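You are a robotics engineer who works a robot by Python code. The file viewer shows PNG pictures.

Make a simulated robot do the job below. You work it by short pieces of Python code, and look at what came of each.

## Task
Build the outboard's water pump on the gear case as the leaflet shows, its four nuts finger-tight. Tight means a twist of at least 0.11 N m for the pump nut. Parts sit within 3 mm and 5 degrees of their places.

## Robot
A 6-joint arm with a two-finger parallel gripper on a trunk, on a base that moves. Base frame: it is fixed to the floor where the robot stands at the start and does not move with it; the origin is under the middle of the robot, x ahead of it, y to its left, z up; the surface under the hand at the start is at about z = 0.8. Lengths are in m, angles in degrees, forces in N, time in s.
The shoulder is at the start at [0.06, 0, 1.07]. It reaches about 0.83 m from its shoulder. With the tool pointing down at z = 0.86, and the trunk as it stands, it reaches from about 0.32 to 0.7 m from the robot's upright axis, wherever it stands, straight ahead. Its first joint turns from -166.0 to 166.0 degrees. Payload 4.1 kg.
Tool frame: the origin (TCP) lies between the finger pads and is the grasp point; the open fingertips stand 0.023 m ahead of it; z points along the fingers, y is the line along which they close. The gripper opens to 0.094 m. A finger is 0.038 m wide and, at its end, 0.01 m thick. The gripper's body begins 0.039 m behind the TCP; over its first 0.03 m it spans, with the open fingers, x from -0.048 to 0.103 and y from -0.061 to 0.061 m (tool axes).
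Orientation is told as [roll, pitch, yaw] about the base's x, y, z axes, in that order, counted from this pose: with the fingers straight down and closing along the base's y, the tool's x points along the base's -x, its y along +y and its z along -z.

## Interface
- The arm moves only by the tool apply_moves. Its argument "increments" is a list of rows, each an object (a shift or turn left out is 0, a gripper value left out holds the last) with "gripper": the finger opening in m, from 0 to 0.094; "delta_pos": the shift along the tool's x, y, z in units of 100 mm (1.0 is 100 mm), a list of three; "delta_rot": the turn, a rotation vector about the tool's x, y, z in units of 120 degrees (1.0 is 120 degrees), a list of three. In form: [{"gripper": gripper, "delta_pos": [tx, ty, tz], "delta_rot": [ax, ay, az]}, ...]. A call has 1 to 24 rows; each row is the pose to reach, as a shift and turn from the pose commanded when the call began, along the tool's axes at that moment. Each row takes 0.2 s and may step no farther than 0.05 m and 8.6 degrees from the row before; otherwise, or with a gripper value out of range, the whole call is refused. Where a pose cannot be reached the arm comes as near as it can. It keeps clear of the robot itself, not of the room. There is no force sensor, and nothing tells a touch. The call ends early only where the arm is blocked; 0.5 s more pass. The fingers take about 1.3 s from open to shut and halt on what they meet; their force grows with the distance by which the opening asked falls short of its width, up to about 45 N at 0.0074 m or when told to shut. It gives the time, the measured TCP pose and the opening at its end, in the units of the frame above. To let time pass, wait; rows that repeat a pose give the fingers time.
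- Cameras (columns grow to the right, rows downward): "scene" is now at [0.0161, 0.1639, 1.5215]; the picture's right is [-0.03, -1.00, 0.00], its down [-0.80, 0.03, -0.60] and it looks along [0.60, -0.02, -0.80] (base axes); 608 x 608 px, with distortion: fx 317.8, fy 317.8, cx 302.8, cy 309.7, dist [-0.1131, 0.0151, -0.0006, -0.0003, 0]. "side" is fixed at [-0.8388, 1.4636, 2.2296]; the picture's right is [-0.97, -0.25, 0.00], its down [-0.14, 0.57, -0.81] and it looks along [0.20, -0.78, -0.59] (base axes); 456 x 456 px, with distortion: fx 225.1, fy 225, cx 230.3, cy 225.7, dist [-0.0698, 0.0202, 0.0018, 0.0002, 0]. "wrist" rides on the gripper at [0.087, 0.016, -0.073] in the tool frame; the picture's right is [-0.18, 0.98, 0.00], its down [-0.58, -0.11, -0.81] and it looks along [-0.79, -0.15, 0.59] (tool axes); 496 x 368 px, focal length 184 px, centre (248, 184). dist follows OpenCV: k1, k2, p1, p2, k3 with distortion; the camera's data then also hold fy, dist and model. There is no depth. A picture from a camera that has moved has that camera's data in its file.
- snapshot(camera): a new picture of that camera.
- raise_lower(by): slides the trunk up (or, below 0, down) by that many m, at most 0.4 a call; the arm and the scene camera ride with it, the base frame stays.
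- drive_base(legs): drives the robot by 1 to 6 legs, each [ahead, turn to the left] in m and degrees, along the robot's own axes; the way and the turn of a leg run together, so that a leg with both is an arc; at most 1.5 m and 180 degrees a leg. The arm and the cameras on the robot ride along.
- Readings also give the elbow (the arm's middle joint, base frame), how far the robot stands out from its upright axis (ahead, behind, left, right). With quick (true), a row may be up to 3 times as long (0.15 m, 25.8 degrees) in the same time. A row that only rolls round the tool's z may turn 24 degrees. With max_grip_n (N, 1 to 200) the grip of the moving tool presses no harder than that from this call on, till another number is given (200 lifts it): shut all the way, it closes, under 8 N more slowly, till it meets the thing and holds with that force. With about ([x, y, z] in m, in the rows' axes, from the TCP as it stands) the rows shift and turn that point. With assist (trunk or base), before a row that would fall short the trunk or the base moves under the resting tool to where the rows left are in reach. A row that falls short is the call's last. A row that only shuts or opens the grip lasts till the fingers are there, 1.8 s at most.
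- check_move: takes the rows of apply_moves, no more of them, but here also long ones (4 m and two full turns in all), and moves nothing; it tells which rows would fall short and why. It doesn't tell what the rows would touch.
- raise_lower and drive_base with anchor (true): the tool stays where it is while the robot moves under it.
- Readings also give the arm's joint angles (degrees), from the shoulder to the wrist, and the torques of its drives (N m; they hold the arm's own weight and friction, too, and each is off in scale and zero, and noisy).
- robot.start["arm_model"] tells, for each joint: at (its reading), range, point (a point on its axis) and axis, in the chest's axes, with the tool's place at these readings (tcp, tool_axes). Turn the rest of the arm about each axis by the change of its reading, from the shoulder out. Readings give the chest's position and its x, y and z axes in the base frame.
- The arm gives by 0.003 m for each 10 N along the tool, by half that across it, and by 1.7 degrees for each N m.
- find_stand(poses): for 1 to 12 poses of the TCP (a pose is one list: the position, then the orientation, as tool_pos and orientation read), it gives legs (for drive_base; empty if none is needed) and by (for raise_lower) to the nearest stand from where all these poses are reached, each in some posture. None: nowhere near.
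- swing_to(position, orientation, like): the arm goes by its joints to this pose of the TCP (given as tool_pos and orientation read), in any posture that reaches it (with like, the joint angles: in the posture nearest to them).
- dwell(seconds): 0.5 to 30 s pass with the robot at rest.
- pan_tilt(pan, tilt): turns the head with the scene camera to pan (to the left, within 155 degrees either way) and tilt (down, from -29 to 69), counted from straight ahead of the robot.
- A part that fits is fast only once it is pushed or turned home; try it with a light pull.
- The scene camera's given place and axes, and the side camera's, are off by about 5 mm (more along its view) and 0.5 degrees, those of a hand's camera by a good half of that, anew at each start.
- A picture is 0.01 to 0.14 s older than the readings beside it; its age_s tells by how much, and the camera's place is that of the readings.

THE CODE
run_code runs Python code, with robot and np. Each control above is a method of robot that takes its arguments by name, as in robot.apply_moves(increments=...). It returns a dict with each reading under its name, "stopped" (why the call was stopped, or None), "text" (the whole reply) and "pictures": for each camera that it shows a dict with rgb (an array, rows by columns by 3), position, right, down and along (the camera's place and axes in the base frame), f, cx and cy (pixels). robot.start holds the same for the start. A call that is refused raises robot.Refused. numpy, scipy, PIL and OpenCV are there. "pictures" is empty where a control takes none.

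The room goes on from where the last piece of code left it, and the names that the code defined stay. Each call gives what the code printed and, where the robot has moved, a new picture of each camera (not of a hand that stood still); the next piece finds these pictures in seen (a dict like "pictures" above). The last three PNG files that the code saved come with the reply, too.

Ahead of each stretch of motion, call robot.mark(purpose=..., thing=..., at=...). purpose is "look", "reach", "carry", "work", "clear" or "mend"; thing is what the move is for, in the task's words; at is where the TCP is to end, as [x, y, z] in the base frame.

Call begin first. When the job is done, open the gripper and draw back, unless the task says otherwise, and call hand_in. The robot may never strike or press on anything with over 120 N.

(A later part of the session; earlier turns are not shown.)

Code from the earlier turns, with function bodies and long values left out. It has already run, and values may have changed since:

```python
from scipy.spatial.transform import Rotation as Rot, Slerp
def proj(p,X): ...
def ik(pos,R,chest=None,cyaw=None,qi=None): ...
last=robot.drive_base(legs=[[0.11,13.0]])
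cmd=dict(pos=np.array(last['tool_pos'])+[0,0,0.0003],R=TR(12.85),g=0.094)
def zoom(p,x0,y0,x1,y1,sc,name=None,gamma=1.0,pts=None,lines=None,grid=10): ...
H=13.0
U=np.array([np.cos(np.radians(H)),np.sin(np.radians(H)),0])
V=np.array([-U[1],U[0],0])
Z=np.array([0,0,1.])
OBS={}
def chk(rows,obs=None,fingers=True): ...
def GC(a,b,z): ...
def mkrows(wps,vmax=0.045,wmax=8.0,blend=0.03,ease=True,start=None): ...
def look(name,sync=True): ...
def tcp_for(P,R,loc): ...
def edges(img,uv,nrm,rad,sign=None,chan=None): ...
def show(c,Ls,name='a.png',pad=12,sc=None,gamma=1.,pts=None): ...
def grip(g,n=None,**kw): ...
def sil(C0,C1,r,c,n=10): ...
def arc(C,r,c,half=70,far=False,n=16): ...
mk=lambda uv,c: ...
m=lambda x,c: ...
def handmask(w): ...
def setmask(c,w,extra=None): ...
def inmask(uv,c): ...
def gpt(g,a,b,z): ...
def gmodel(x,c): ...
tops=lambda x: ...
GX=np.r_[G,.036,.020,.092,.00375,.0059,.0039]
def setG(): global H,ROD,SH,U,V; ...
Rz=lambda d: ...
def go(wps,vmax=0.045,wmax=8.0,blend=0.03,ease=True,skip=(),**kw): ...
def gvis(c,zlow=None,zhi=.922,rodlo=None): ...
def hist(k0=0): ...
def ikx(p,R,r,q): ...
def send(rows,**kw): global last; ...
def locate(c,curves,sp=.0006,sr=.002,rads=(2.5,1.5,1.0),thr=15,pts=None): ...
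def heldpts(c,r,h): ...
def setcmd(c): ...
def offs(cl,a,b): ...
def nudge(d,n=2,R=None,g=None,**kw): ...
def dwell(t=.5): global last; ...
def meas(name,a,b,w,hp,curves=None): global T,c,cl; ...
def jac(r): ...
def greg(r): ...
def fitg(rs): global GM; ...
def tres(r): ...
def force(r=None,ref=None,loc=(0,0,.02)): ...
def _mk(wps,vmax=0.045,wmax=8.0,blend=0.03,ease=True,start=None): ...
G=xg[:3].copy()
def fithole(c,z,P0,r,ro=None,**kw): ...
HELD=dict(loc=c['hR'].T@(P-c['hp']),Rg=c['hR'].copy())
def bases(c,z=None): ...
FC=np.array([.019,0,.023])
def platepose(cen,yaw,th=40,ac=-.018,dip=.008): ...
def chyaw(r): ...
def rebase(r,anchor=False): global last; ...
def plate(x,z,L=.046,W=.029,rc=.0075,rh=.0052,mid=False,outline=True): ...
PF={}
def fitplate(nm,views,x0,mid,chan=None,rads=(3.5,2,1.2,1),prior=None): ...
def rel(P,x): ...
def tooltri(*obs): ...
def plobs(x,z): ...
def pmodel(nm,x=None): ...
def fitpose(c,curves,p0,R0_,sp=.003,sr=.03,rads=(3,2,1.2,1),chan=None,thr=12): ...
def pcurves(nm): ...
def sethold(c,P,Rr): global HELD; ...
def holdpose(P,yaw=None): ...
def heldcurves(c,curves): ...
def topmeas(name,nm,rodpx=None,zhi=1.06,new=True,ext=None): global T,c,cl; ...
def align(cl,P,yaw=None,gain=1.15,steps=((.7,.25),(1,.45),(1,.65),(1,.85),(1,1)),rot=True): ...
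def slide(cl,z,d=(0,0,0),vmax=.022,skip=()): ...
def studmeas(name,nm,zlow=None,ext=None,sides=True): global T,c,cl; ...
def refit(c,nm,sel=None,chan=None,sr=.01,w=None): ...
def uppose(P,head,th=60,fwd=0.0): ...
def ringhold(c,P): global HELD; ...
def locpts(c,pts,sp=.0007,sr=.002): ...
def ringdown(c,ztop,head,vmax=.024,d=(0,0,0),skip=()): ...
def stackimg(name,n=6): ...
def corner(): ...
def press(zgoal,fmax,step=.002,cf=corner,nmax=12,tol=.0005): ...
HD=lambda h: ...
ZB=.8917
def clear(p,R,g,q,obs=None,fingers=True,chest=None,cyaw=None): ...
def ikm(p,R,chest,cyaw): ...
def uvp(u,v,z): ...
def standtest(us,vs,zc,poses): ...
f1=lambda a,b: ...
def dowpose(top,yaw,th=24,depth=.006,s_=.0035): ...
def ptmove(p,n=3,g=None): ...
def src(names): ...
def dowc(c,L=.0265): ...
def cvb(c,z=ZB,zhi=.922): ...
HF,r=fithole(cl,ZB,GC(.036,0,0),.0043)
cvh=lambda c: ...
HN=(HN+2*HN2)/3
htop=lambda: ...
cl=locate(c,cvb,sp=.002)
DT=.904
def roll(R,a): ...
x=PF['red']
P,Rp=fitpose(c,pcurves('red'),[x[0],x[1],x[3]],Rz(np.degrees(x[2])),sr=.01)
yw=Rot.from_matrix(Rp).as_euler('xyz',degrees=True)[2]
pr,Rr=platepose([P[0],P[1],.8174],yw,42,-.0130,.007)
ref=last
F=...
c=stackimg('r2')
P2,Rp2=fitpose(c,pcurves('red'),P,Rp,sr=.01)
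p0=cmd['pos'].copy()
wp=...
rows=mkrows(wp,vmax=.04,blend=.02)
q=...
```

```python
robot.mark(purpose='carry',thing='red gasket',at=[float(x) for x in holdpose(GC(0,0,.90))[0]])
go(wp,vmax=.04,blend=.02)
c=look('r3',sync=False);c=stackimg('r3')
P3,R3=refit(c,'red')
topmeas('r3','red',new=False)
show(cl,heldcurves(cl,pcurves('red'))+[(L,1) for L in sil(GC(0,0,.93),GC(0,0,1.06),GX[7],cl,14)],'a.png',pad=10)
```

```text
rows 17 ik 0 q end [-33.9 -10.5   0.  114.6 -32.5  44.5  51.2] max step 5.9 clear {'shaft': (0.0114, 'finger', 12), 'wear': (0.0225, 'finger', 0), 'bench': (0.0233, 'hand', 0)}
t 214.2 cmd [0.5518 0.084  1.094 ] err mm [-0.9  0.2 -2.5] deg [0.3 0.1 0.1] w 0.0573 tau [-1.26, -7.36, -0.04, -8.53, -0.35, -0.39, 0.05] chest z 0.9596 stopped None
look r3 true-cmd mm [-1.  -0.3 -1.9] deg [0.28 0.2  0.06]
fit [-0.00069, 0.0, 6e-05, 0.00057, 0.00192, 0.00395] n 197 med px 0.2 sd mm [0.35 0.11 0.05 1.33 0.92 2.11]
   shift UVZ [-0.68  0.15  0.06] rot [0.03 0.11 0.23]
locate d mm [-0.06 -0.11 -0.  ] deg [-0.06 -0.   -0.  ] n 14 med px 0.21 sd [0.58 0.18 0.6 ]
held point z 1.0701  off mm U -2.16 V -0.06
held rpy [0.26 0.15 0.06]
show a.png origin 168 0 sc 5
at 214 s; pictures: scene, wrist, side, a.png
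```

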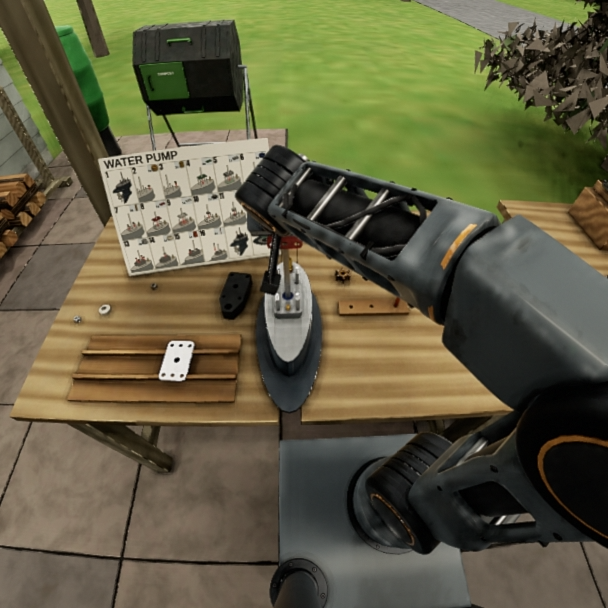

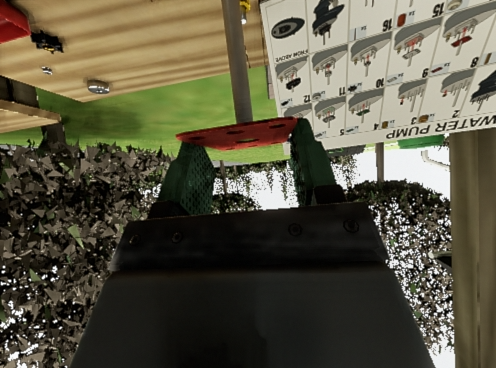

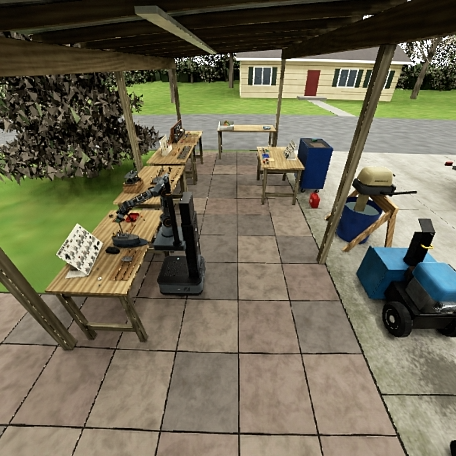

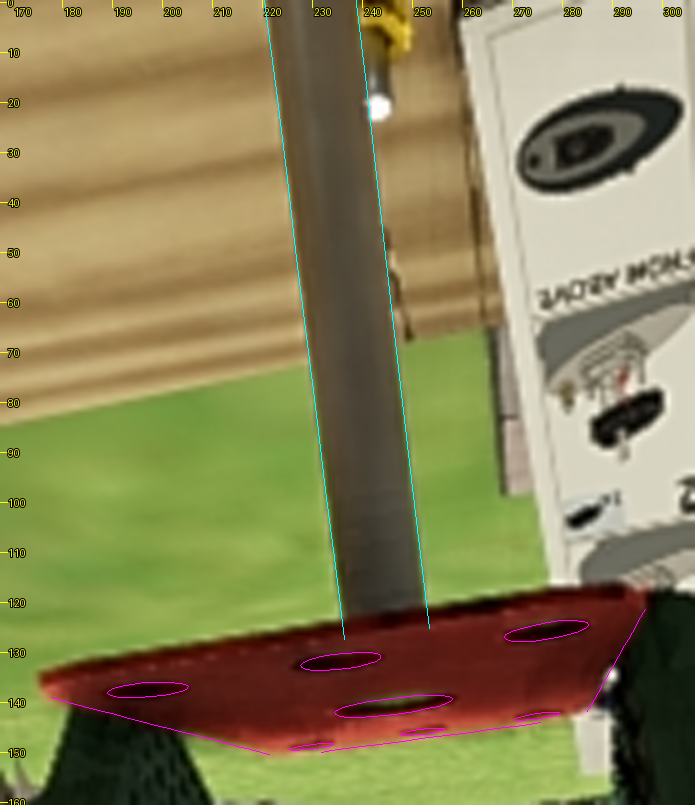

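```python
sethold(c,P3,R3)
topmeas('r3','red',rodpx=(243.2,20.7),new=False)
ref=last
align(cl,GC(-.0003,0,1.052),gain=1.0,steps=((.7,.05),(1,.12),(1,.3),(1,.55),(1,.8),(1,1)));F=force(ref=ref)
topmeas('r4','red',zhi=1.04)
show(cl,heldcurves(cl,pcurves('red'))+[(L,1) for L in sil(GC(0,0,.93),GC(0,0,1.06),GX[7],cl,14)],'a.png',pad=10)
```

```text
held [0.0047 0.0003 0.0252] [-179.8   -41.75 -179.75]
locate d mm [-0.21 -0.06 -0.35] deg [-0.15  0.03 -0.09] n 15 med px 0.17 sd [0.52 0.18 0.46]
held point z 1.0698  off mm U -2.98 V 0.13
held rpy [0.24 0.3  0.2 ]
t 215.7 cmd [0.5531 0.0843 1.0739] err mm [0.5 1.1 0.2] deg [ 0.1  0.1 -0.2] w 0.0573 tau [-1.27, -7.24, -0.2, -8.04, -0.54, -0.47, 0.12] chest z 0.9596 stopped None
force U,V,Z [-1.6 -0.2  0.9] tau res [-0.01  0.36  0.41 -0.18 -0.12  0.07]
look r4 true-cmd mm [0.4 0.6 0.5] deg [ 0.07  0.04 -0.29]
locate d mm [-0.   -0.74 -0.  ] deg [-0.06 -0.   -0.01] n 15 med px 0.19 sd [0.58 0.17 0.6 ]
held point z 1.0526  off mm U 0.12 V -0.30
held rpy [-0.16 -0.16 -0.27]
show a.png origin 167 0 sc 5
at 216 s; pictures: scene, wrist, side, a.png
```

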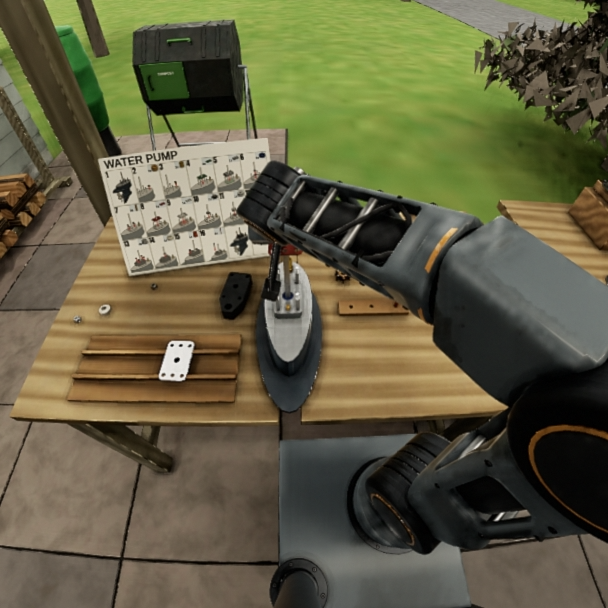

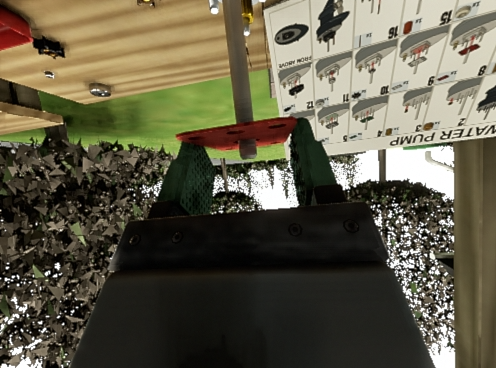

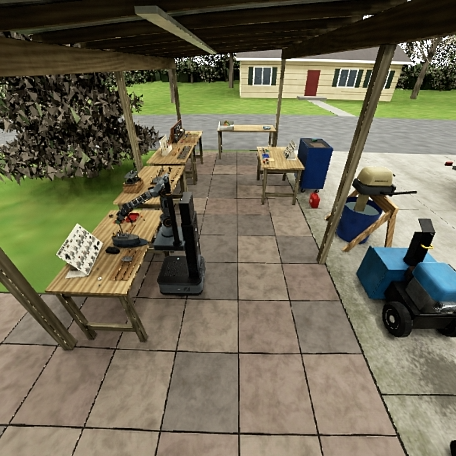

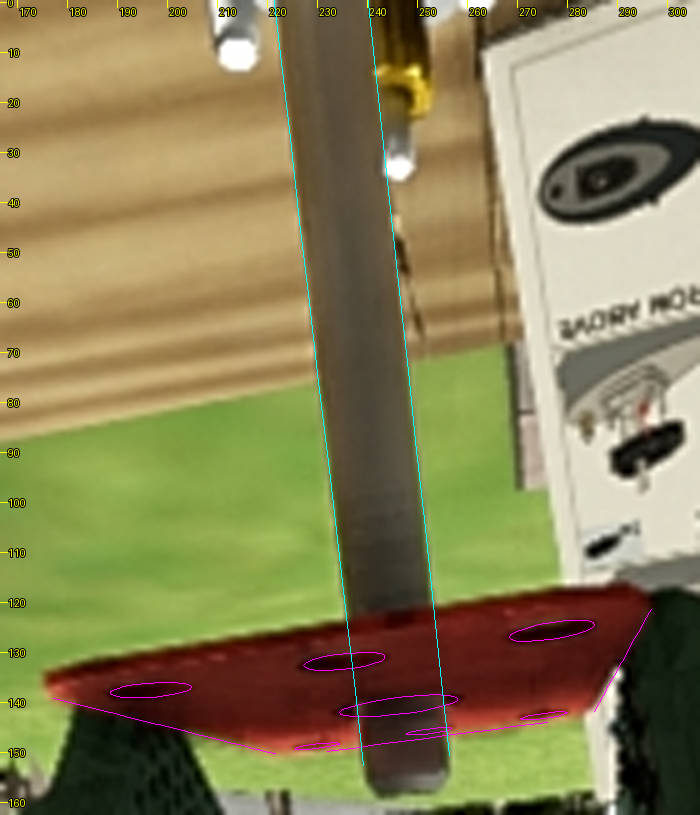

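```python
slide(cl,.9465,d=-.0005*U);F=force(ref=ref)
ZLOW=ZB+.0027
Ls=studmeas('r5','red')
P3,R3=refit(c,'red')
show(cl,heldcurves(cl,pcurves('red'))+[(L,1) for L in Ls[:8]],'a.png',pad=10)
```

```text
rows 9 ik 0 q end [-34.   -2.3   0.  129.2 -55.2  27.9  78.5] max step 5.4 clear {'shaft': (0.0026, 'lug', 4), 'studs': (0.0156, 'finger', 8), 'stack': (0.0466, 'finger', 8), 'pins': (0.0487, 'finger', 8)}
t 217.6 cmd [0.553  0.084  0.9684] err mm [-0.7  0.1  0.1] deg [ 0.2  0.1 -0.2] w 0.0573 tau [-0.58, -8.16, -0.1, -7.21, -0.45, -0.17, 0.14] chest z 0.9596 stopped None
force U,V,Z [-3.7 -0.   2.7] tau res [ 0.68  0.72  0.38 -0.15 -0.08  0.09]
look r5 true-cmd mm [-0.6 -0.6  0.1] deg [ 0.1   0.05 -0.26]
locate d mm [0.09 0.14 0.57] deg [-0.07  0.05 -0.02] n 128 med px 0.18 sd [0.19 0.09 0.17]
held point z 0.9472  off mm U -0.96 V -0.64
held rpy [-0.13 -0.11 -0.26]
fit [-0.00063, -0.00046, 9e-05, -0.0005, 0.00083, -0.00632] n 158 med px 0.29 sd mm [0.33 0.1  0.05 1.53 1.15 2.46]
   shift UVZ [-0.72 -0.31  0.09] rot [-0.03  0.05 -0.36]
show a.png origin 165 0 sc 5
at 218 s; pictures: scene, wrist, side, a.png
```

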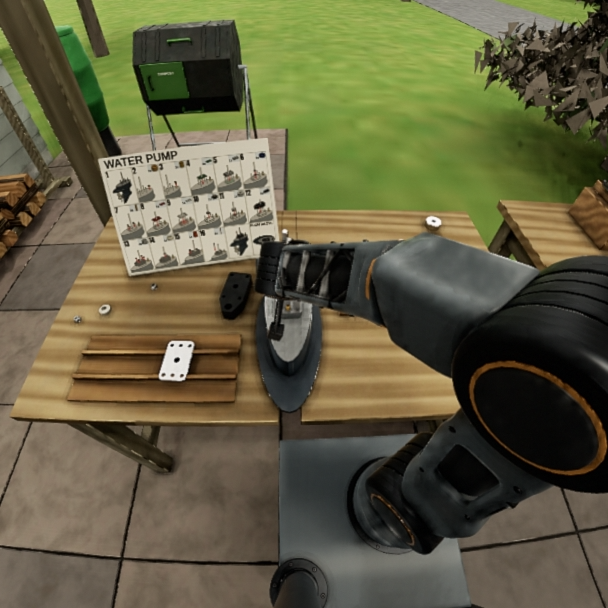

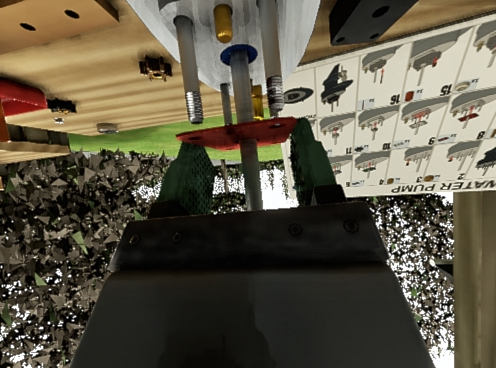

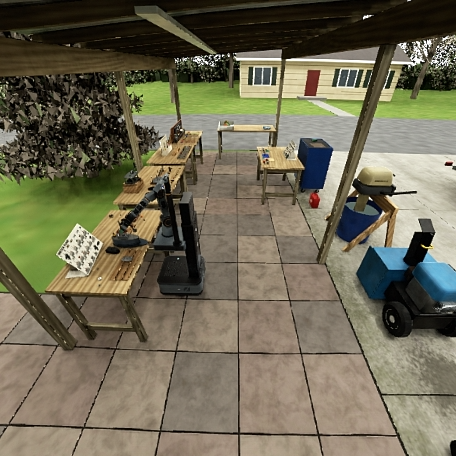

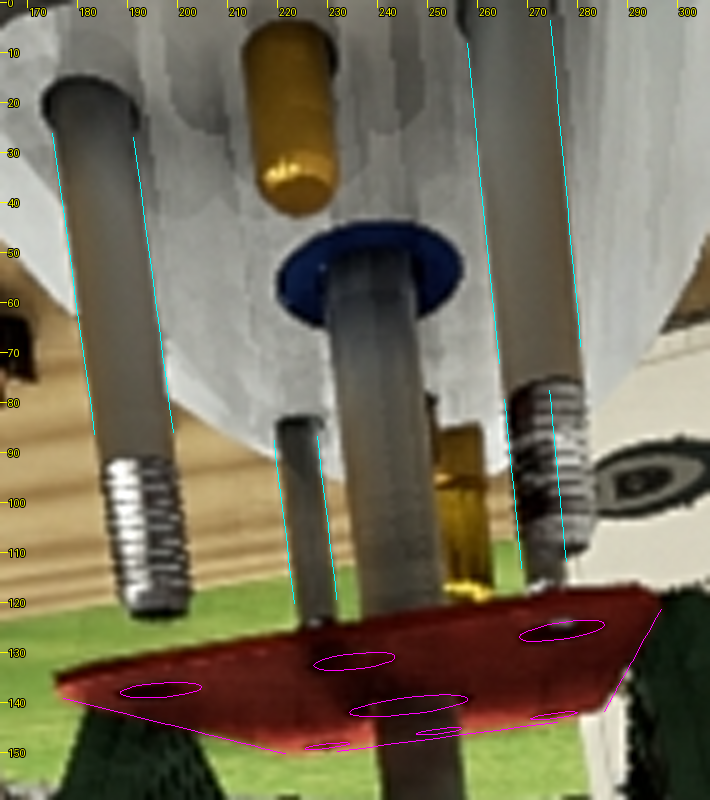

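```python
ref=last
align(cl,GC(.0003,.0001,.929),gain=1.0,steps=((.7,.05),(1,.14),(1,.3),(1,.5),(1,.75),(1,1)));F=force(ref=ref)
Ls=studmeas('r6','red')
P3,R3=refit(c,'red')
show(cl,heldcurves(cl,pcurves('red'))+[(L,1) for L in Ls[:8]],'a.png',pad=10)
```

```text
t 219.2 cmd [0.5537 0.0845 0.9509] err mm [ 0.5 -0.2 -0.6] deg [-0.1 -0.2 -0.1] w 0.0573 tau [-1.31, -8.9, -0.25, -7.21, -0.47, -0.1, 0.12] chest z 0.9596 stopped None
force U,V,Z [ 2.3 -0.3 -1.9] tau res [-0.73 -0.29 -0.2  -0.04  0.   -0.02]
look r6 true-cmd mm [ 1.3  0.5 -0.3] deg [-0.08 -0.09 -0.04]
locate d mm [-1.32  0.04 -0.02] deg [-0.02  0.08 -0.05] n 95 med px 0.17 sd [0.19 0.07 0.14]
held point z 0.9287  off mm U 0.46 V 0.62
held rpy [-0.15 -0.07  0.2 ]
fit [-0.00197, -0.00018, 0.0002, 0.00345, 0.00388, 0.00863] n 138 med px 0.31 sd mm [0.33 0.1  0.06 2.05 1.13 3.01]
   shift UVZ [-1.96  0.26  0.2 ] rot [0.2  0.22 0.49]
show a.png origin 167 37 sc 6
at 219 s; pictures: scene, wrist, side, a.png
```

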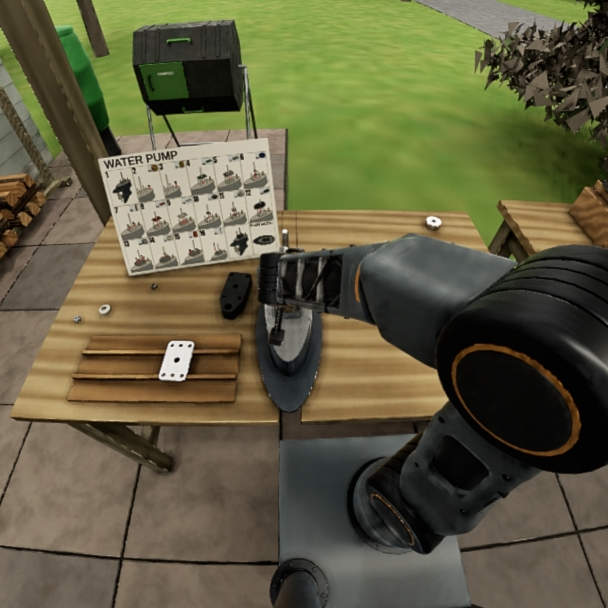

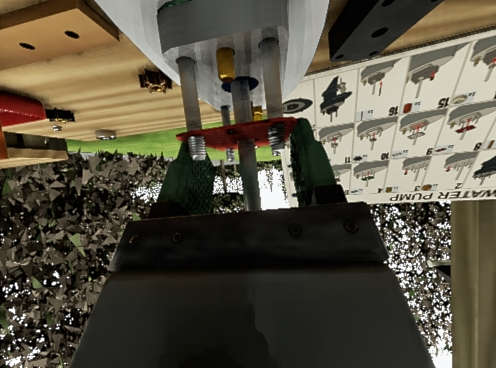

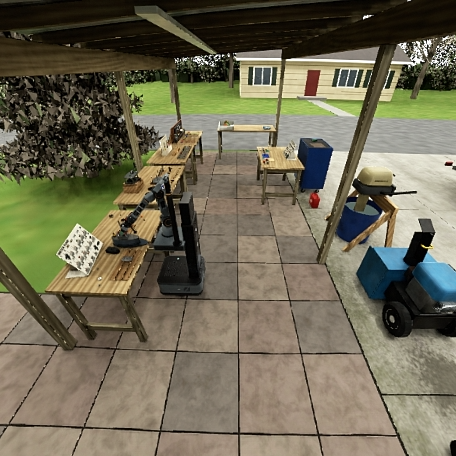

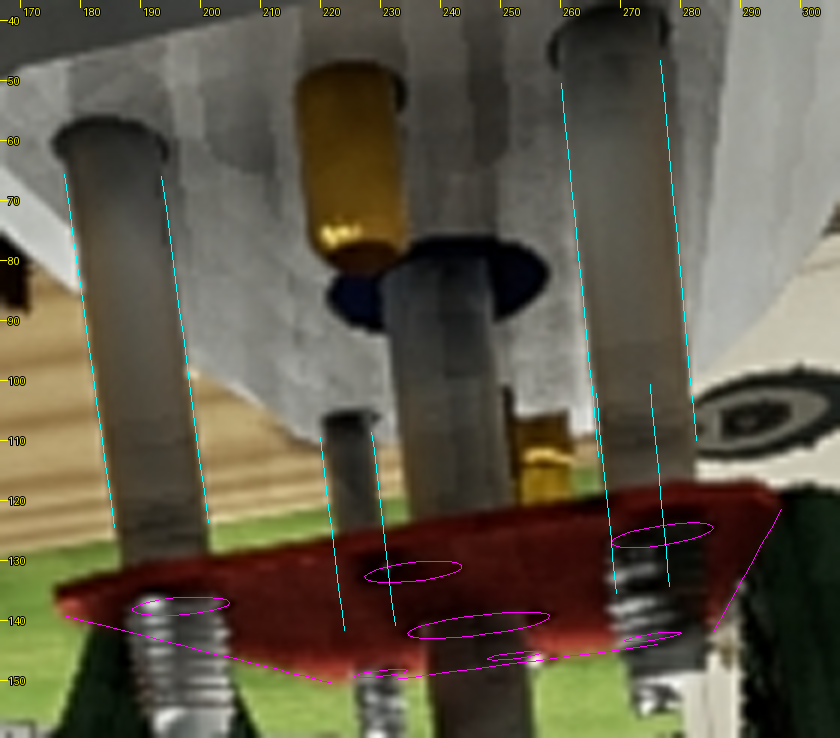

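```python
slide(cl,.9003,d=-.0003*V-.0002*U,vmax=.012,skip=('stack',));F=force(ref=ref)
c=look('r7',sync=False);print(c['hp']+c['hR']@HELD['loc'])
show(c,heldcurves(c,pcurves('red')),'a.png',pad=25)
```

```text
rows 7 ik 0 q end [-33.8   3.2   0.  132.3 -71.1  23.6  96.1] max step 3.9 clear {'shaft': (0.0016, 'lug', 0), 'studs': (0.0045, 'finger', 1), 'deck': (0.0179, 'finger', 6), 'pins': (0.0264, 'finger', 6)}
t 220.6 cmd [0.5535 0.0847 0.9222] err mm [1.  0.8 0.1] deg [ 0.1 -0.1 -0.1] w 0.0573 tau [-1.4, -8.81, -0.01, -5.71, -0.17, 0.07, 0.02] chest z 0.9597 stopped None
force U,V,Z [ 4.3  0.2 -0.5] tau res [-0.82  0.44  0.94  0.24  0.03 -0.12]
look r7 true-cmd mm [ 0.5 -0.   0.3] deg [ 0.07 -0.13 -0.07]
[0.567  0.0878 0.9006]
show a.png origin 152 96 sc 5
at 221 s; pictures: scene, wrist, side, a.png
```

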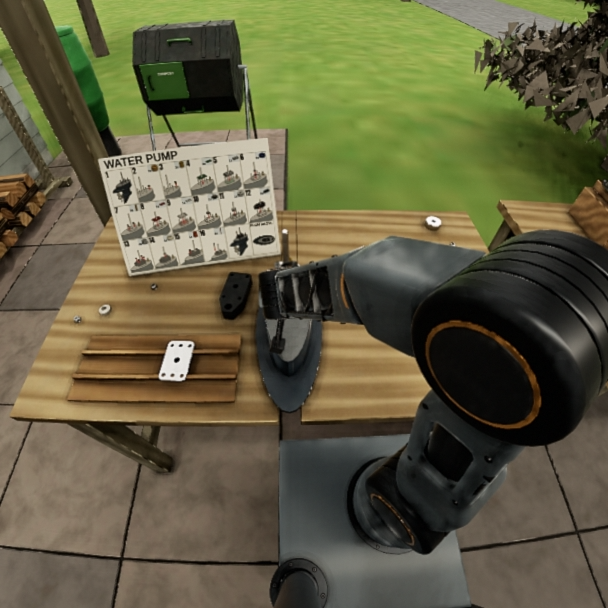

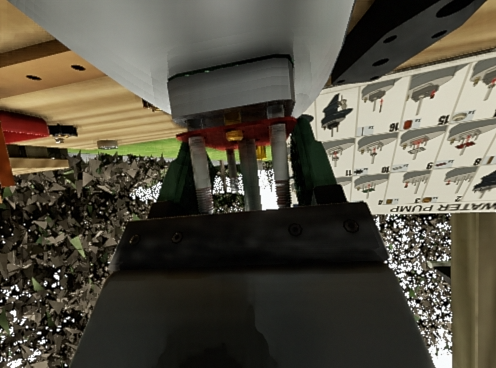

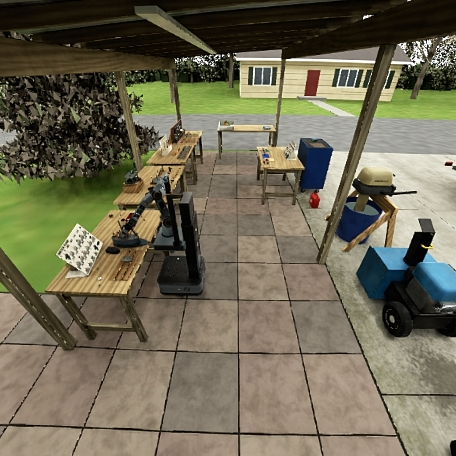

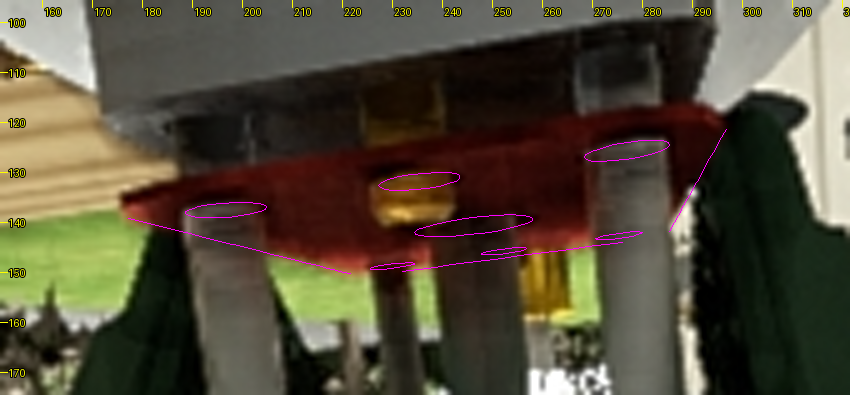

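```python
robot.mark(purpose='clear',thing='red gasket',at=[float(x) for x in cmd['pos']-.05*U+.04*Z])
grip(.072)
c=look('r8',sync='pos');c=stackimg('r8')
show(c,[GC(0,0,ZB+.002)+L@Rz(H).T for L in pcurves('red')],'a.png',pad=25,gamma=.7)
```

```text
t 221.6 cmd [0.5535 0.0847 0.9222] err mm [ 0.9  0.9 -0.1] deg [ 0.1 -0.1 -0. ] w 0.0723 tau [-1.2, -9.55, -0.14, -6.89, -0.33, 0.14, 0.09] chest z 0.9596 stopped None
look r8 true-cmd mm [0.4 0.1 0. ] deg [ 0.06 -0.12 -0.01]
show a.png origin 149 81 sc 5
at 222 s; pictures: scene, wrist, side, a.png
```

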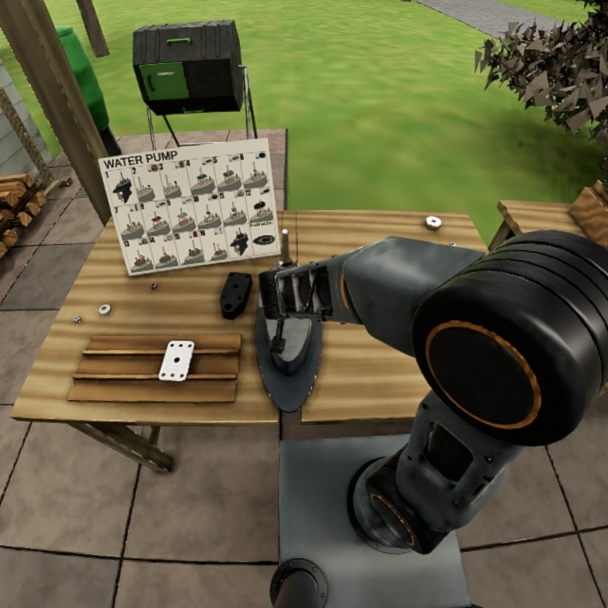

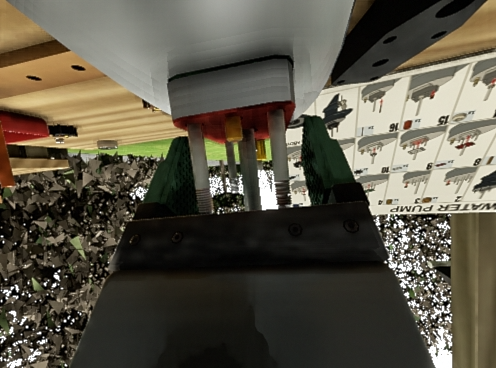

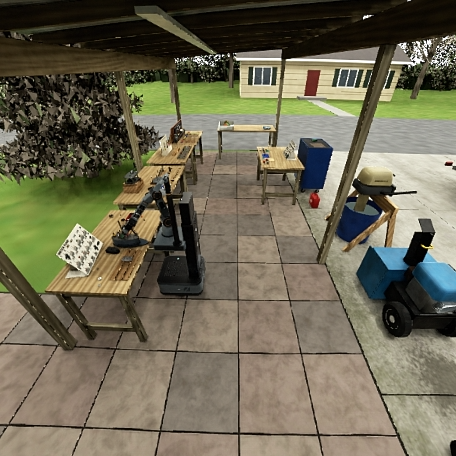

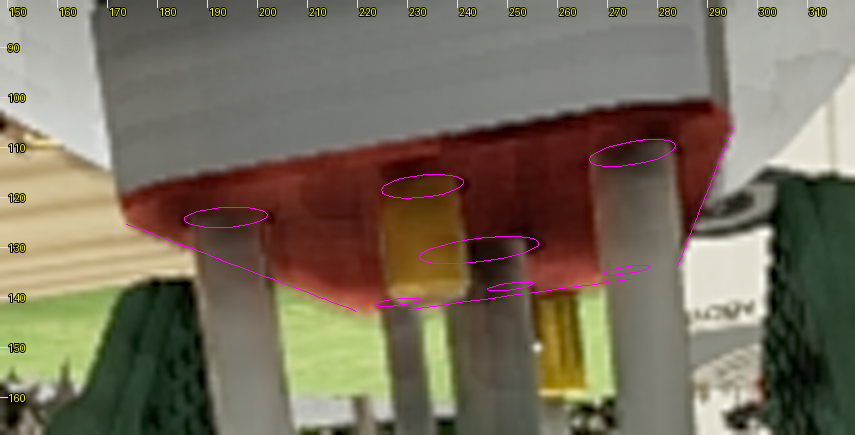

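```python
OBS['stack']=plobs(G,ZB+.002);ZLOW=ZB+.0047
x=PF['wear'];pw,Rw=platepose([x[0],x[1],.817],np.degrees(x[2]),42,-.0150,.007)
p0=cmd['pos'].copy()
robot.mark(purpose='reach',thing='wear plate',at=[float(x) for x in pw])
go([(p0-.02*U+.018*Z,None),(p0-.07*U+.05*Z+.005*V,None),(p0-.11*U+.035*Z+.10*V,Rw),(pw+.05*Z-.004*V,Rw),(pw+.028*Z,Rw)],vmax=.042,blend=.025)
c=look('w1',sync='pos');c=stackimg('w1');setmask(c,.072)
P,Rp=fitpose(c,pcurves('wear'),[x[0],x[1],x[3]+.001],Rz(np.degrees(x[2])),sr=.01);print(P,Rot.from_matrix(Rp).as_euler('xyz',degrees=True))
show(c,[P+L@Rp.T for L in pcurves('wear')],'a.png',pad=30)
```

```text
rows 13 ik 0 q end [-70.7  29.6   0.  105.6 -58.5  49.1 116.2] max step 7.4 clear {'shaft': (0.0104, 'lug', 0), 'studs': (0.011, 'finger', 1), 'deck': (0.026, 'finger', 0), 'wear': (0.0206, 'finger', 12), 'stack': (0.0095, 'finger', 0), 'pins': (0.0334, 'finger', 0), 'bench': (0.038, 'hand', 12)}
t 224.6 cmd [0.3869 0.2938 0.8678] err mm [ 2.7  2.  -1.7] deg [ 0.1 -0.1 -0.1] w 0.0723 tau [-1.31, -16.27, -0.08, -6.46, -0.63, 0.32, 0.11] chest z 0.9596 stopped None
look w1 true-cmd mm [ 2.1  1.4 -1.4] deg [ 0.07 -0.05 -0.15]
fit [0.00181, 0.00054, -0.00015, 0.00299, -0.00042, 0.00328] n 213 med px 0.12 sd mm [0.15 0.04 0.05 1.33 0.8  1.25]
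[0.4048 0.2971 0.8195] [ 0.1648 -0.053   9.9734]
show a.png origin 138 36 sc 4
at 225 s; pictures: scene, wrist, side, a.png
```

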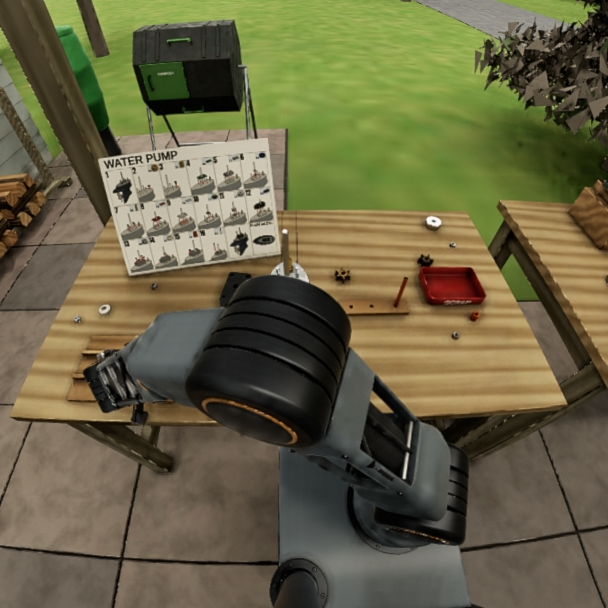

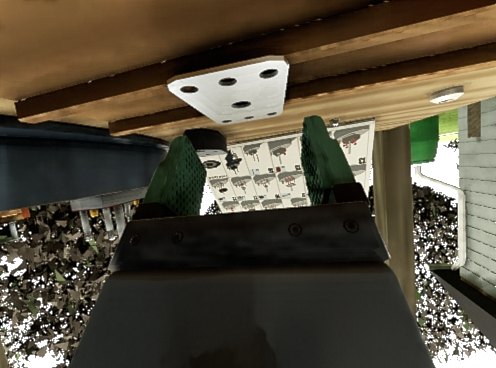

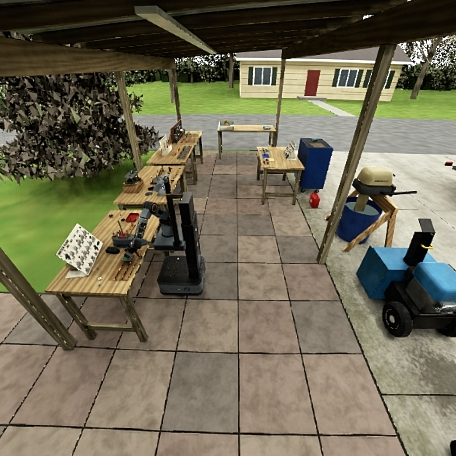

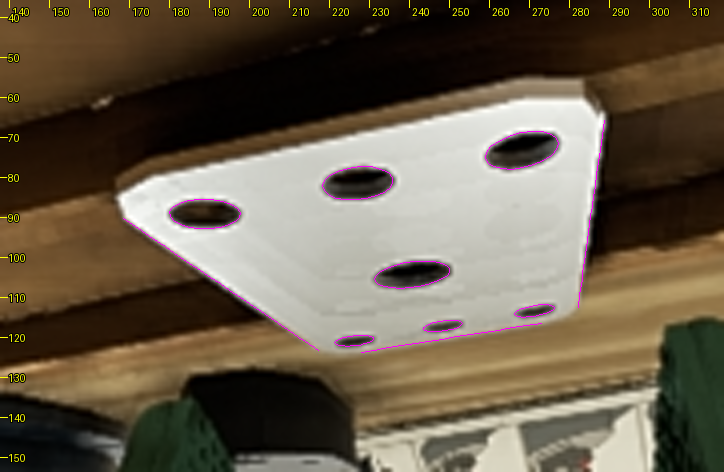

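```python
yw=Rot.from_matrix(Rp).as_euler('xyz',degrees=True)[2]
pw,Rw=platepose([P[0],P[1],.817],yw,42,-.0135,.006)
ref=last
go([(pw+.012*Z,Rw),(pw,Rw)],vmax=.012,skip=('wear',));F=force(ref=ref)
if abs(F[2])<3:
    grip(0,30);F=force(ref=ref)
c=look('w2',sync='pos');c=stackimg('w2');setmask(c,last['gripper_width'])
P2,Rp2=fitpose(c,pcurves('wear'),P,Rp,sr=.01);print(P2,Rot.from_matrix(Rp2).as_euler('xyz',degrees=True))
sethold(c,P2,Rp2);print('corner',Rp2.T@(c['hp']+c['hR']@FC-P2))
show(c,[P2+L@Rp2.T for L in pcurves('wear')],'a.png',pad=30)
```

```text
rows 5 ik 0 q end [-70.3  32.9   0.  105.9 -61.5  46.9 120.1] max step 1.3 clear {'bench': (0.011, 'hand', 4)}
t 225.8 cmd [0.3902 0.2945 0.8408] err mm [-0.4 -0.6  1.2] deg [ 0.1 -0.1 -0.2] w 0.0723 tau [-1.29, -16.83, -0.05, -6.29, -0.53, 0.39, 0.09] chest z 0.9596 stopped None
force U,V,Z [ 0.3  0.3 -0.2] tau res [ 0.02 -0.21 -0.06  0.07  0.03 -0.02]
t 227.5 cmd [0.3902 0.2945 0.8408] err mm [-0.5 -1.1  1. ] deg [ 0.  -0.1 -0.3] w 0.0573 tau [-1.43, -16.34, -0.06, -6.22, -0.53, 0.35, 0.13] chest z 0.9596 stopped None
force U,V,Z [0.3 0.1 0.2] tau res [-0.12  0.3   0.    0.07 -0.01  0.02]
look w2 true-cmd mm [-0.4 -1.2  1.7] deg [ 0.02 -0.09 -0.34]
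fit [-0.00071, -0.00133, 0.00014, -0.00156, 0.0026, -0.00258] n 136 med px 0.17 sd mm [0.53 0.09 0.08 1.77 1.18 2.55]
[0.4041 0.2958 0.8197] [0.1027 0.1092 9.8254]
held [0.0046 0.0001 0.0266] [-179.73  -42.2   179.74]
corner [-0.0131 -0.     -0.007 ]
show a.png origin 147 90 sc 4
at 228 s; pictures: scene, wrist, side, a.png
```

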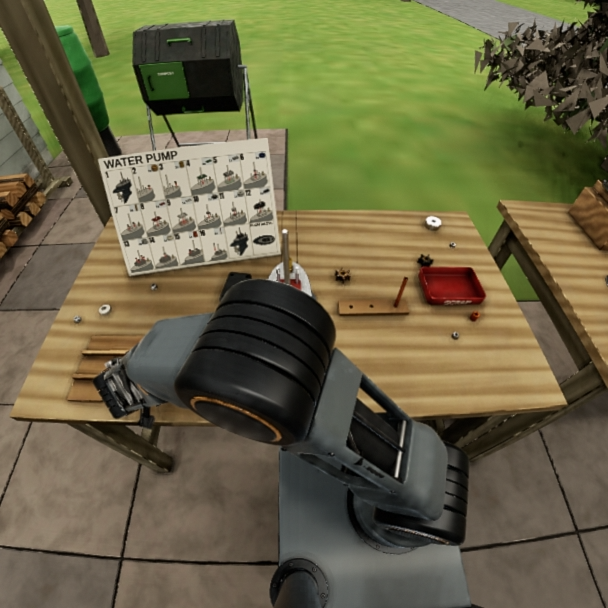

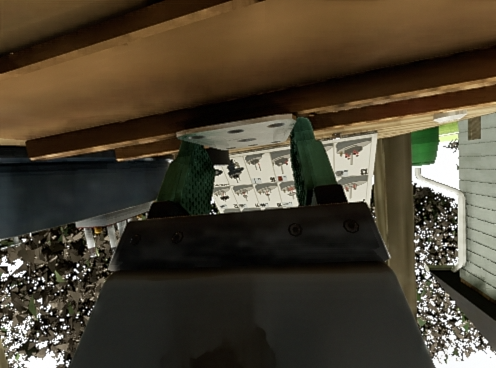

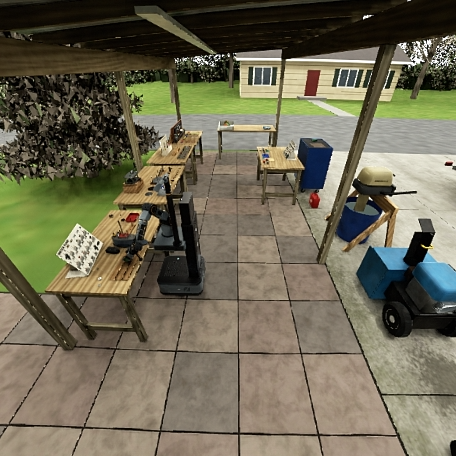

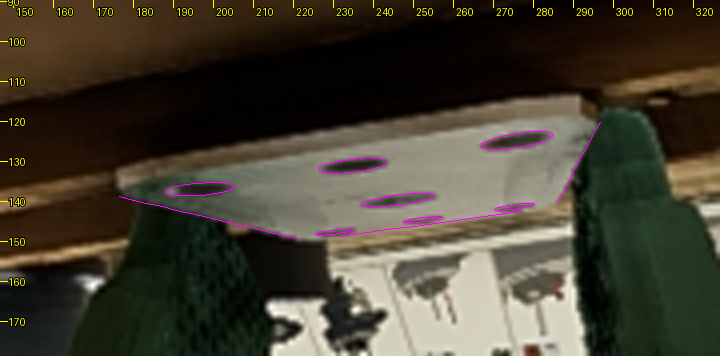

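```python
del OBS['wear']
p0=cmd['pos'].copy()
robot.mark(purpose='carry',thing='wear plate',at=[float(x) for x in holdpose(GC(0,0,.902))[0]])
wp=[(p0+.04*Z,None),holdpose(GC(-.09,.19,.96),H-2),holdpose(GC(-.03,.10,1.07),H),holdpose(GC(.0,.035,1.083)),holdpose(GC(.001,0,1.082)),holdpose(GC(.001,0,1.074))]
go(wp,vmax=.04,blend=.02)
c=look('w3',sync=False);c=stackimg('w3')
P3,R3=refit(c,'wear')
topmeas('w3','wear',new=False)
show(cl,heldcurves(cl,pcurves('wear'))+[(L,1) for L in sil(GC(0,0,.93),GC(0,0,1.06),GX[7],cl,14)],'a.png',pad=10,pts=[proj(cl,GC(.092,0,.9244))])
zoom(cl,230,5,260,35,20,'b.png',pts=[proj(cl,GC(.092,0,.9244))])
```

```text
rows 15 ik 0 q end [-34.  -10.5   0.  114.3 -33.3  44.7  52.3] max step 7.6 clear {'shaft': (0.0125, 'finger', 10), 'bench': (0.0242, 'hand', 0)}
t 230.9 cmd [0.5531 0.0845 1.0968] err mm [-1.  -0.2  0.4] deg [-0.   0.2 -0.4] w 0.0573 tau [-0.9, -7.42, 0.0, -8.26, -0.61, -0.54, 0.18] chest z 0.9596 stopped None
look w3 true-cmd mm [-1.8  0.4  1.1] deg [-0.03  0.24 -0.44]
fit [0.00018, 0.0001, -9e-05, -0.00064, 0.00113, -1e-05] n 199 med px 0.18 sd mm [0.22 0.07 0.04 1.34 0.96 1.76]
   shift UVZ [ 0.2   0.06 -0.09] rot [-0.04  0.06 -0.  ]
locate d mm [-0.13 -0.72 -0.  ] deg [-0.05  0.   -0.01] n 13 med px 0.19 sd [0.58 0.18 0.6 ]
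held point z 1.0750  off mm U -1.01 V -0.01
held rpy [-0.03  0.25 -0.45]
show a.png origin 167 0 sc 5
at 231 s; pictures: scene, wrist, side, a.png, b.png
```

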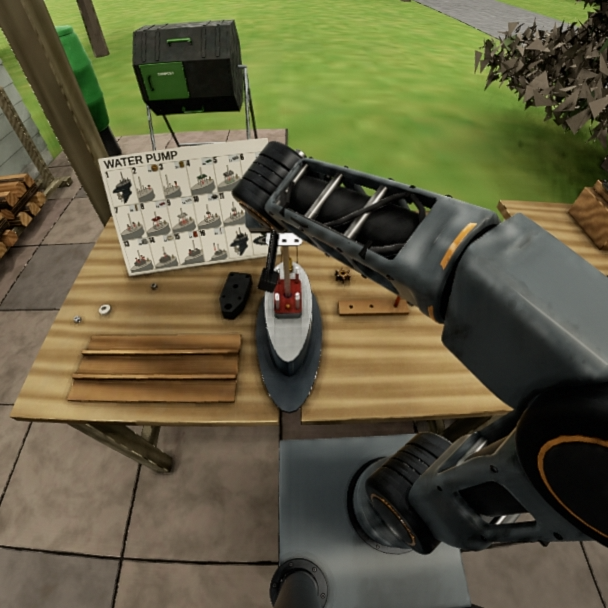

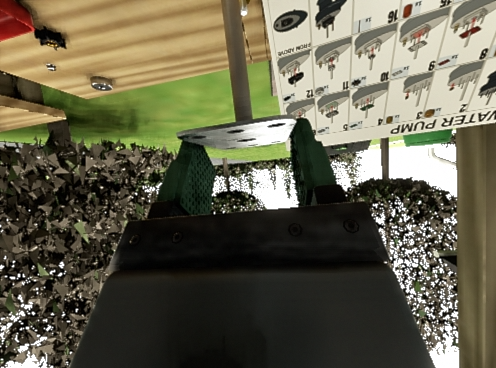

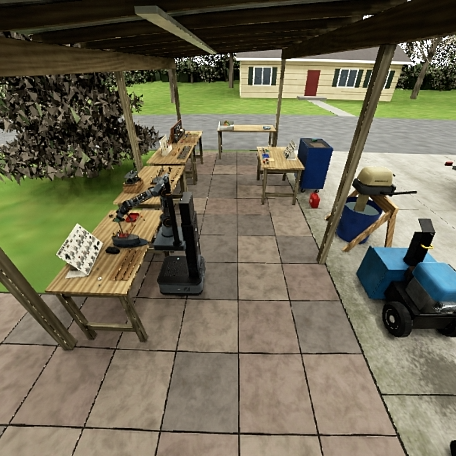

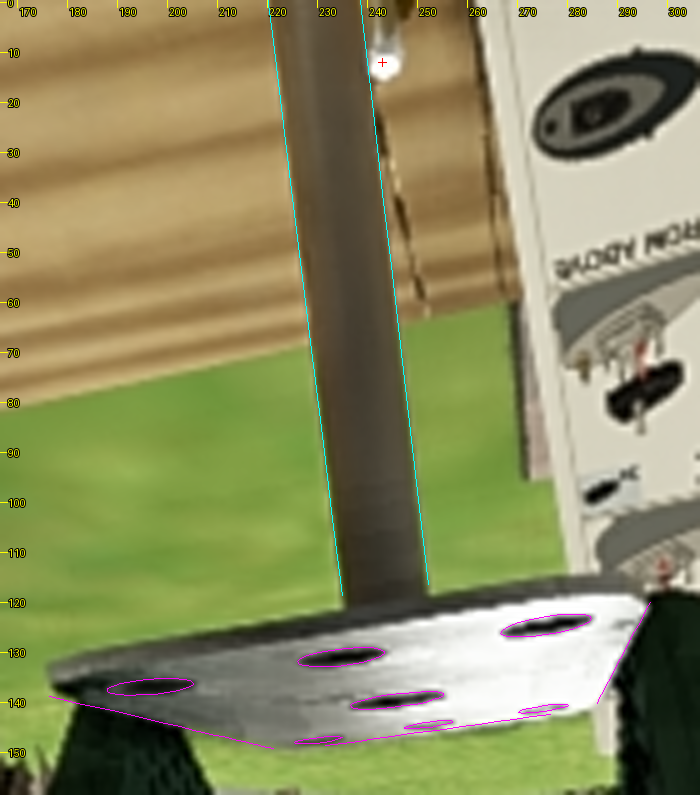

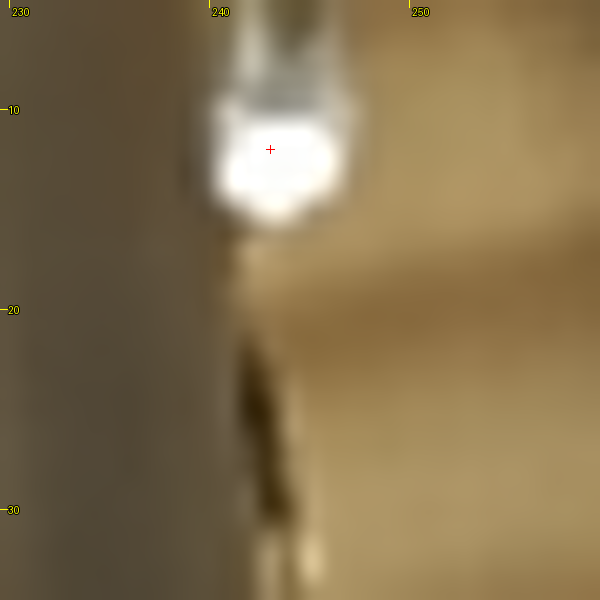

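```python
sethold(c,P3,R3)
topmeas('w3','wear',rodpx=(243.4,12.8),new=False)
ref=last
align(cl,GC(-.0002,0,1.059),gain=.9,steps=((.7,.1),(1,.28),(1,.46),(1,.64),(1,.82),(1,1)));F=force(ref=ref)
topmeas('w4','wear',zhi=1.04);P3,R3=refit(c,'wear')
show(cl,heldcurves(cl,pcurves('wear'))+[(L,1) for L in sil(GC(0,0,1.0),GC(0,0,1.06),GX[7],cl,14)],'a.png',pad=10)
```

```text
held [0.0045 0.0001 0.0268] [-179.75  -42.28  179.74]
locate d mm [-0.34 -0.68 -0.38] deg [-0.09  0.05 -0.04] n 13 med px 0.11 sd [0.51 0.17 0.46]
held point z 1.0745  off mm U -1.02 V 0.12
held rpy [-0.08  0.38 -0.48]
t 232.4 cmd [0.5517 0.0841 1.0818] err mm [ 1.6  0.  -0.9] deg [-0.2  0.  -0.5] w 0.0573 tau [-1.34, -7.74, -0.08, -8.46, -0.59, -0.5, 0.11] chest z 0.9596 stopped None
force U,V,Z [ 1.4 -0.2 -1. ] tau res [-0.44 -0.3  -0.27  0.01  0.02 -0.07]
look w4 true-cmd mm [ 0.9 -0.7 -2. ] deg [-0.19  0.06 -0.5 ]
locate d mm [-0.08  0.39  0.  ] deg [-0.03 -0.    0.  ] n 17 med px 0.14 sd [0.58 0.17 0.6 ]
held point z 1.0571  off mm U 0.59 V -0.52
held rpy [-0.14 -0.2  -0.02]
fit [0.00027, -8e-05, -1e-05, 0.00023, -0.00123, -0.0039] n 188 med px 0.19 sd mm [0.25 0.08 0.04 1.42 1.03 1.97]
   shift UVZ [ 0.25 -0.14 -0.01] rot [ 0.01 -0.07 -0.22]
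show a.png origin 167 39 sc 6
at 232 s; pictures: scene, wrist, side, a.png
```

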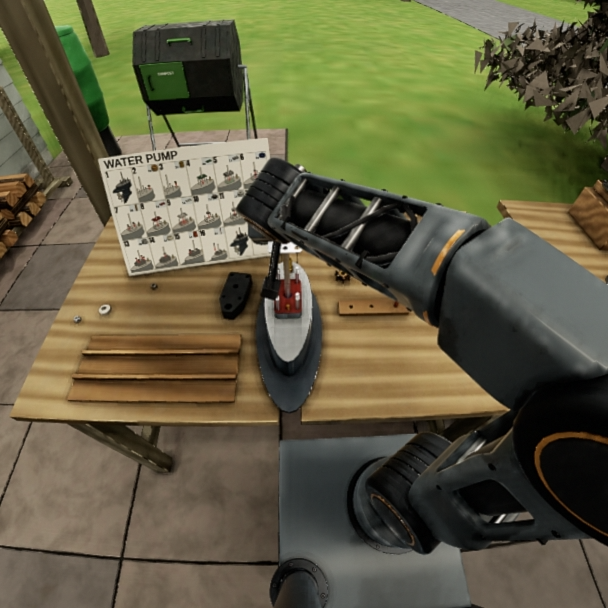

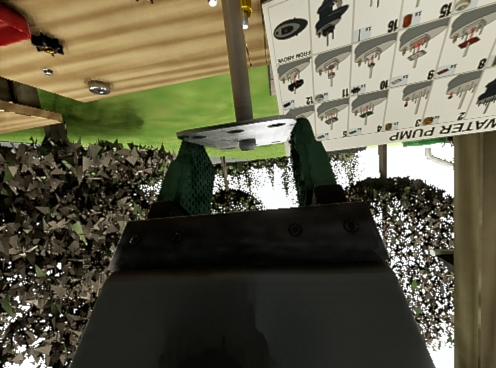

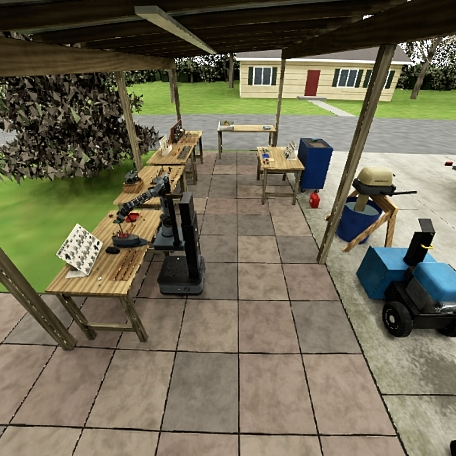

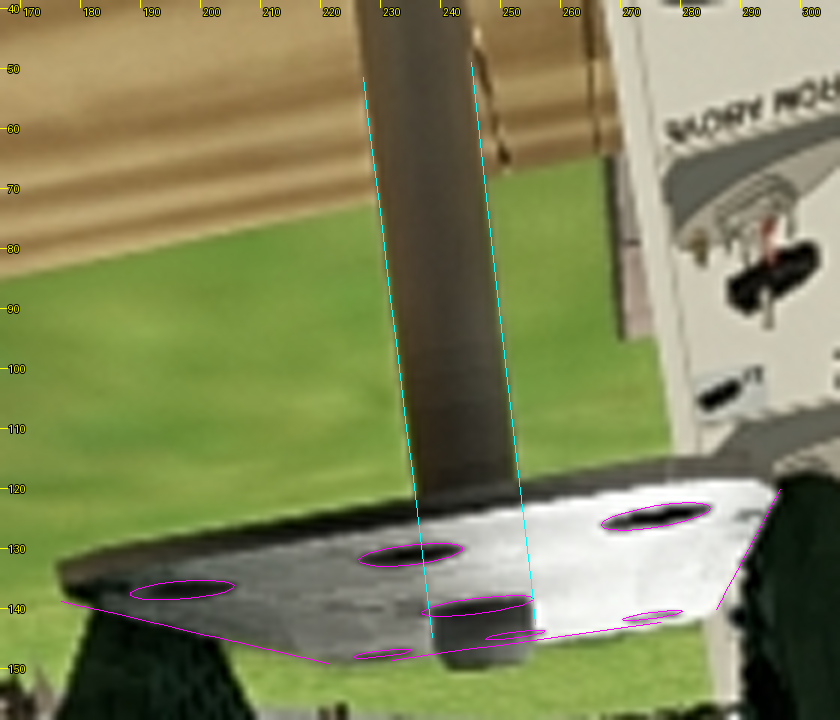

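```python
slide(cl,.9465,d=.0004*V);F=force(ref=ref)
Ls=studmeas('w5','wear')
P3,R3=refit(c,'wear')
show(cl,heldcurves(cl,pcurves('wear'))+[(L,1) for L in Ls[:8]],'a.png',pad=10)
```

```text
rows 10 ik 0 q end [-34.   -2.7   0.  129.6 -56.6  27.3  80.1] max step 5.1 clear {'shaft': (0.0038, 'lug', 5), 'studs': (0.0163, 'finger', 9), 'stack': (0.0458, 'finger', 9), 'pins': (0.0498, 'finger', 9)}
t 234.9 cmd [0.5525 0.0842 0.9693] err mm [0.2 0.7 0.1] deg [ 0.1  0.1 -0.2] w 0.0573 tau [-1.54, -9.7, -0.12, -7.53, -0.51, -0.04, 0.14] chest z 0.9596 stopped None
force U,V,Z [ 4.2  0.7 -3.3] tau res [-0.64 -0.91 -0.21  0.02  0.21 -0.04]
look w5 true-cmd mm [ 0.6 -0.1  0.2] deg [ 0.19  0.15 -0.21]
locate d mm [-0.85  0.03  0.66] deg [-0.13  0.09  0.06] n 123 med px 0.27 sd [0.21 0.08 0.18]
held point z 0.9473  off mm U 0.29 V 0.08
held rpy [ 0.17 -0.09  0.33]
fit [0.00021, -7e-05, 1e-05, -5e-05, -0.00107, -0.00469] n 178 med px 0.17 sd mm [0.24 0.07 0.04 1.42 1.04 1.85]
   shift UVZ [ 0.19 -0.11  0.01] rot [-0.   -0.06 -0.27]
show a.png origin 162 0 sc 5
at 235 s; pictures: scene, wrist, side, a.png
```

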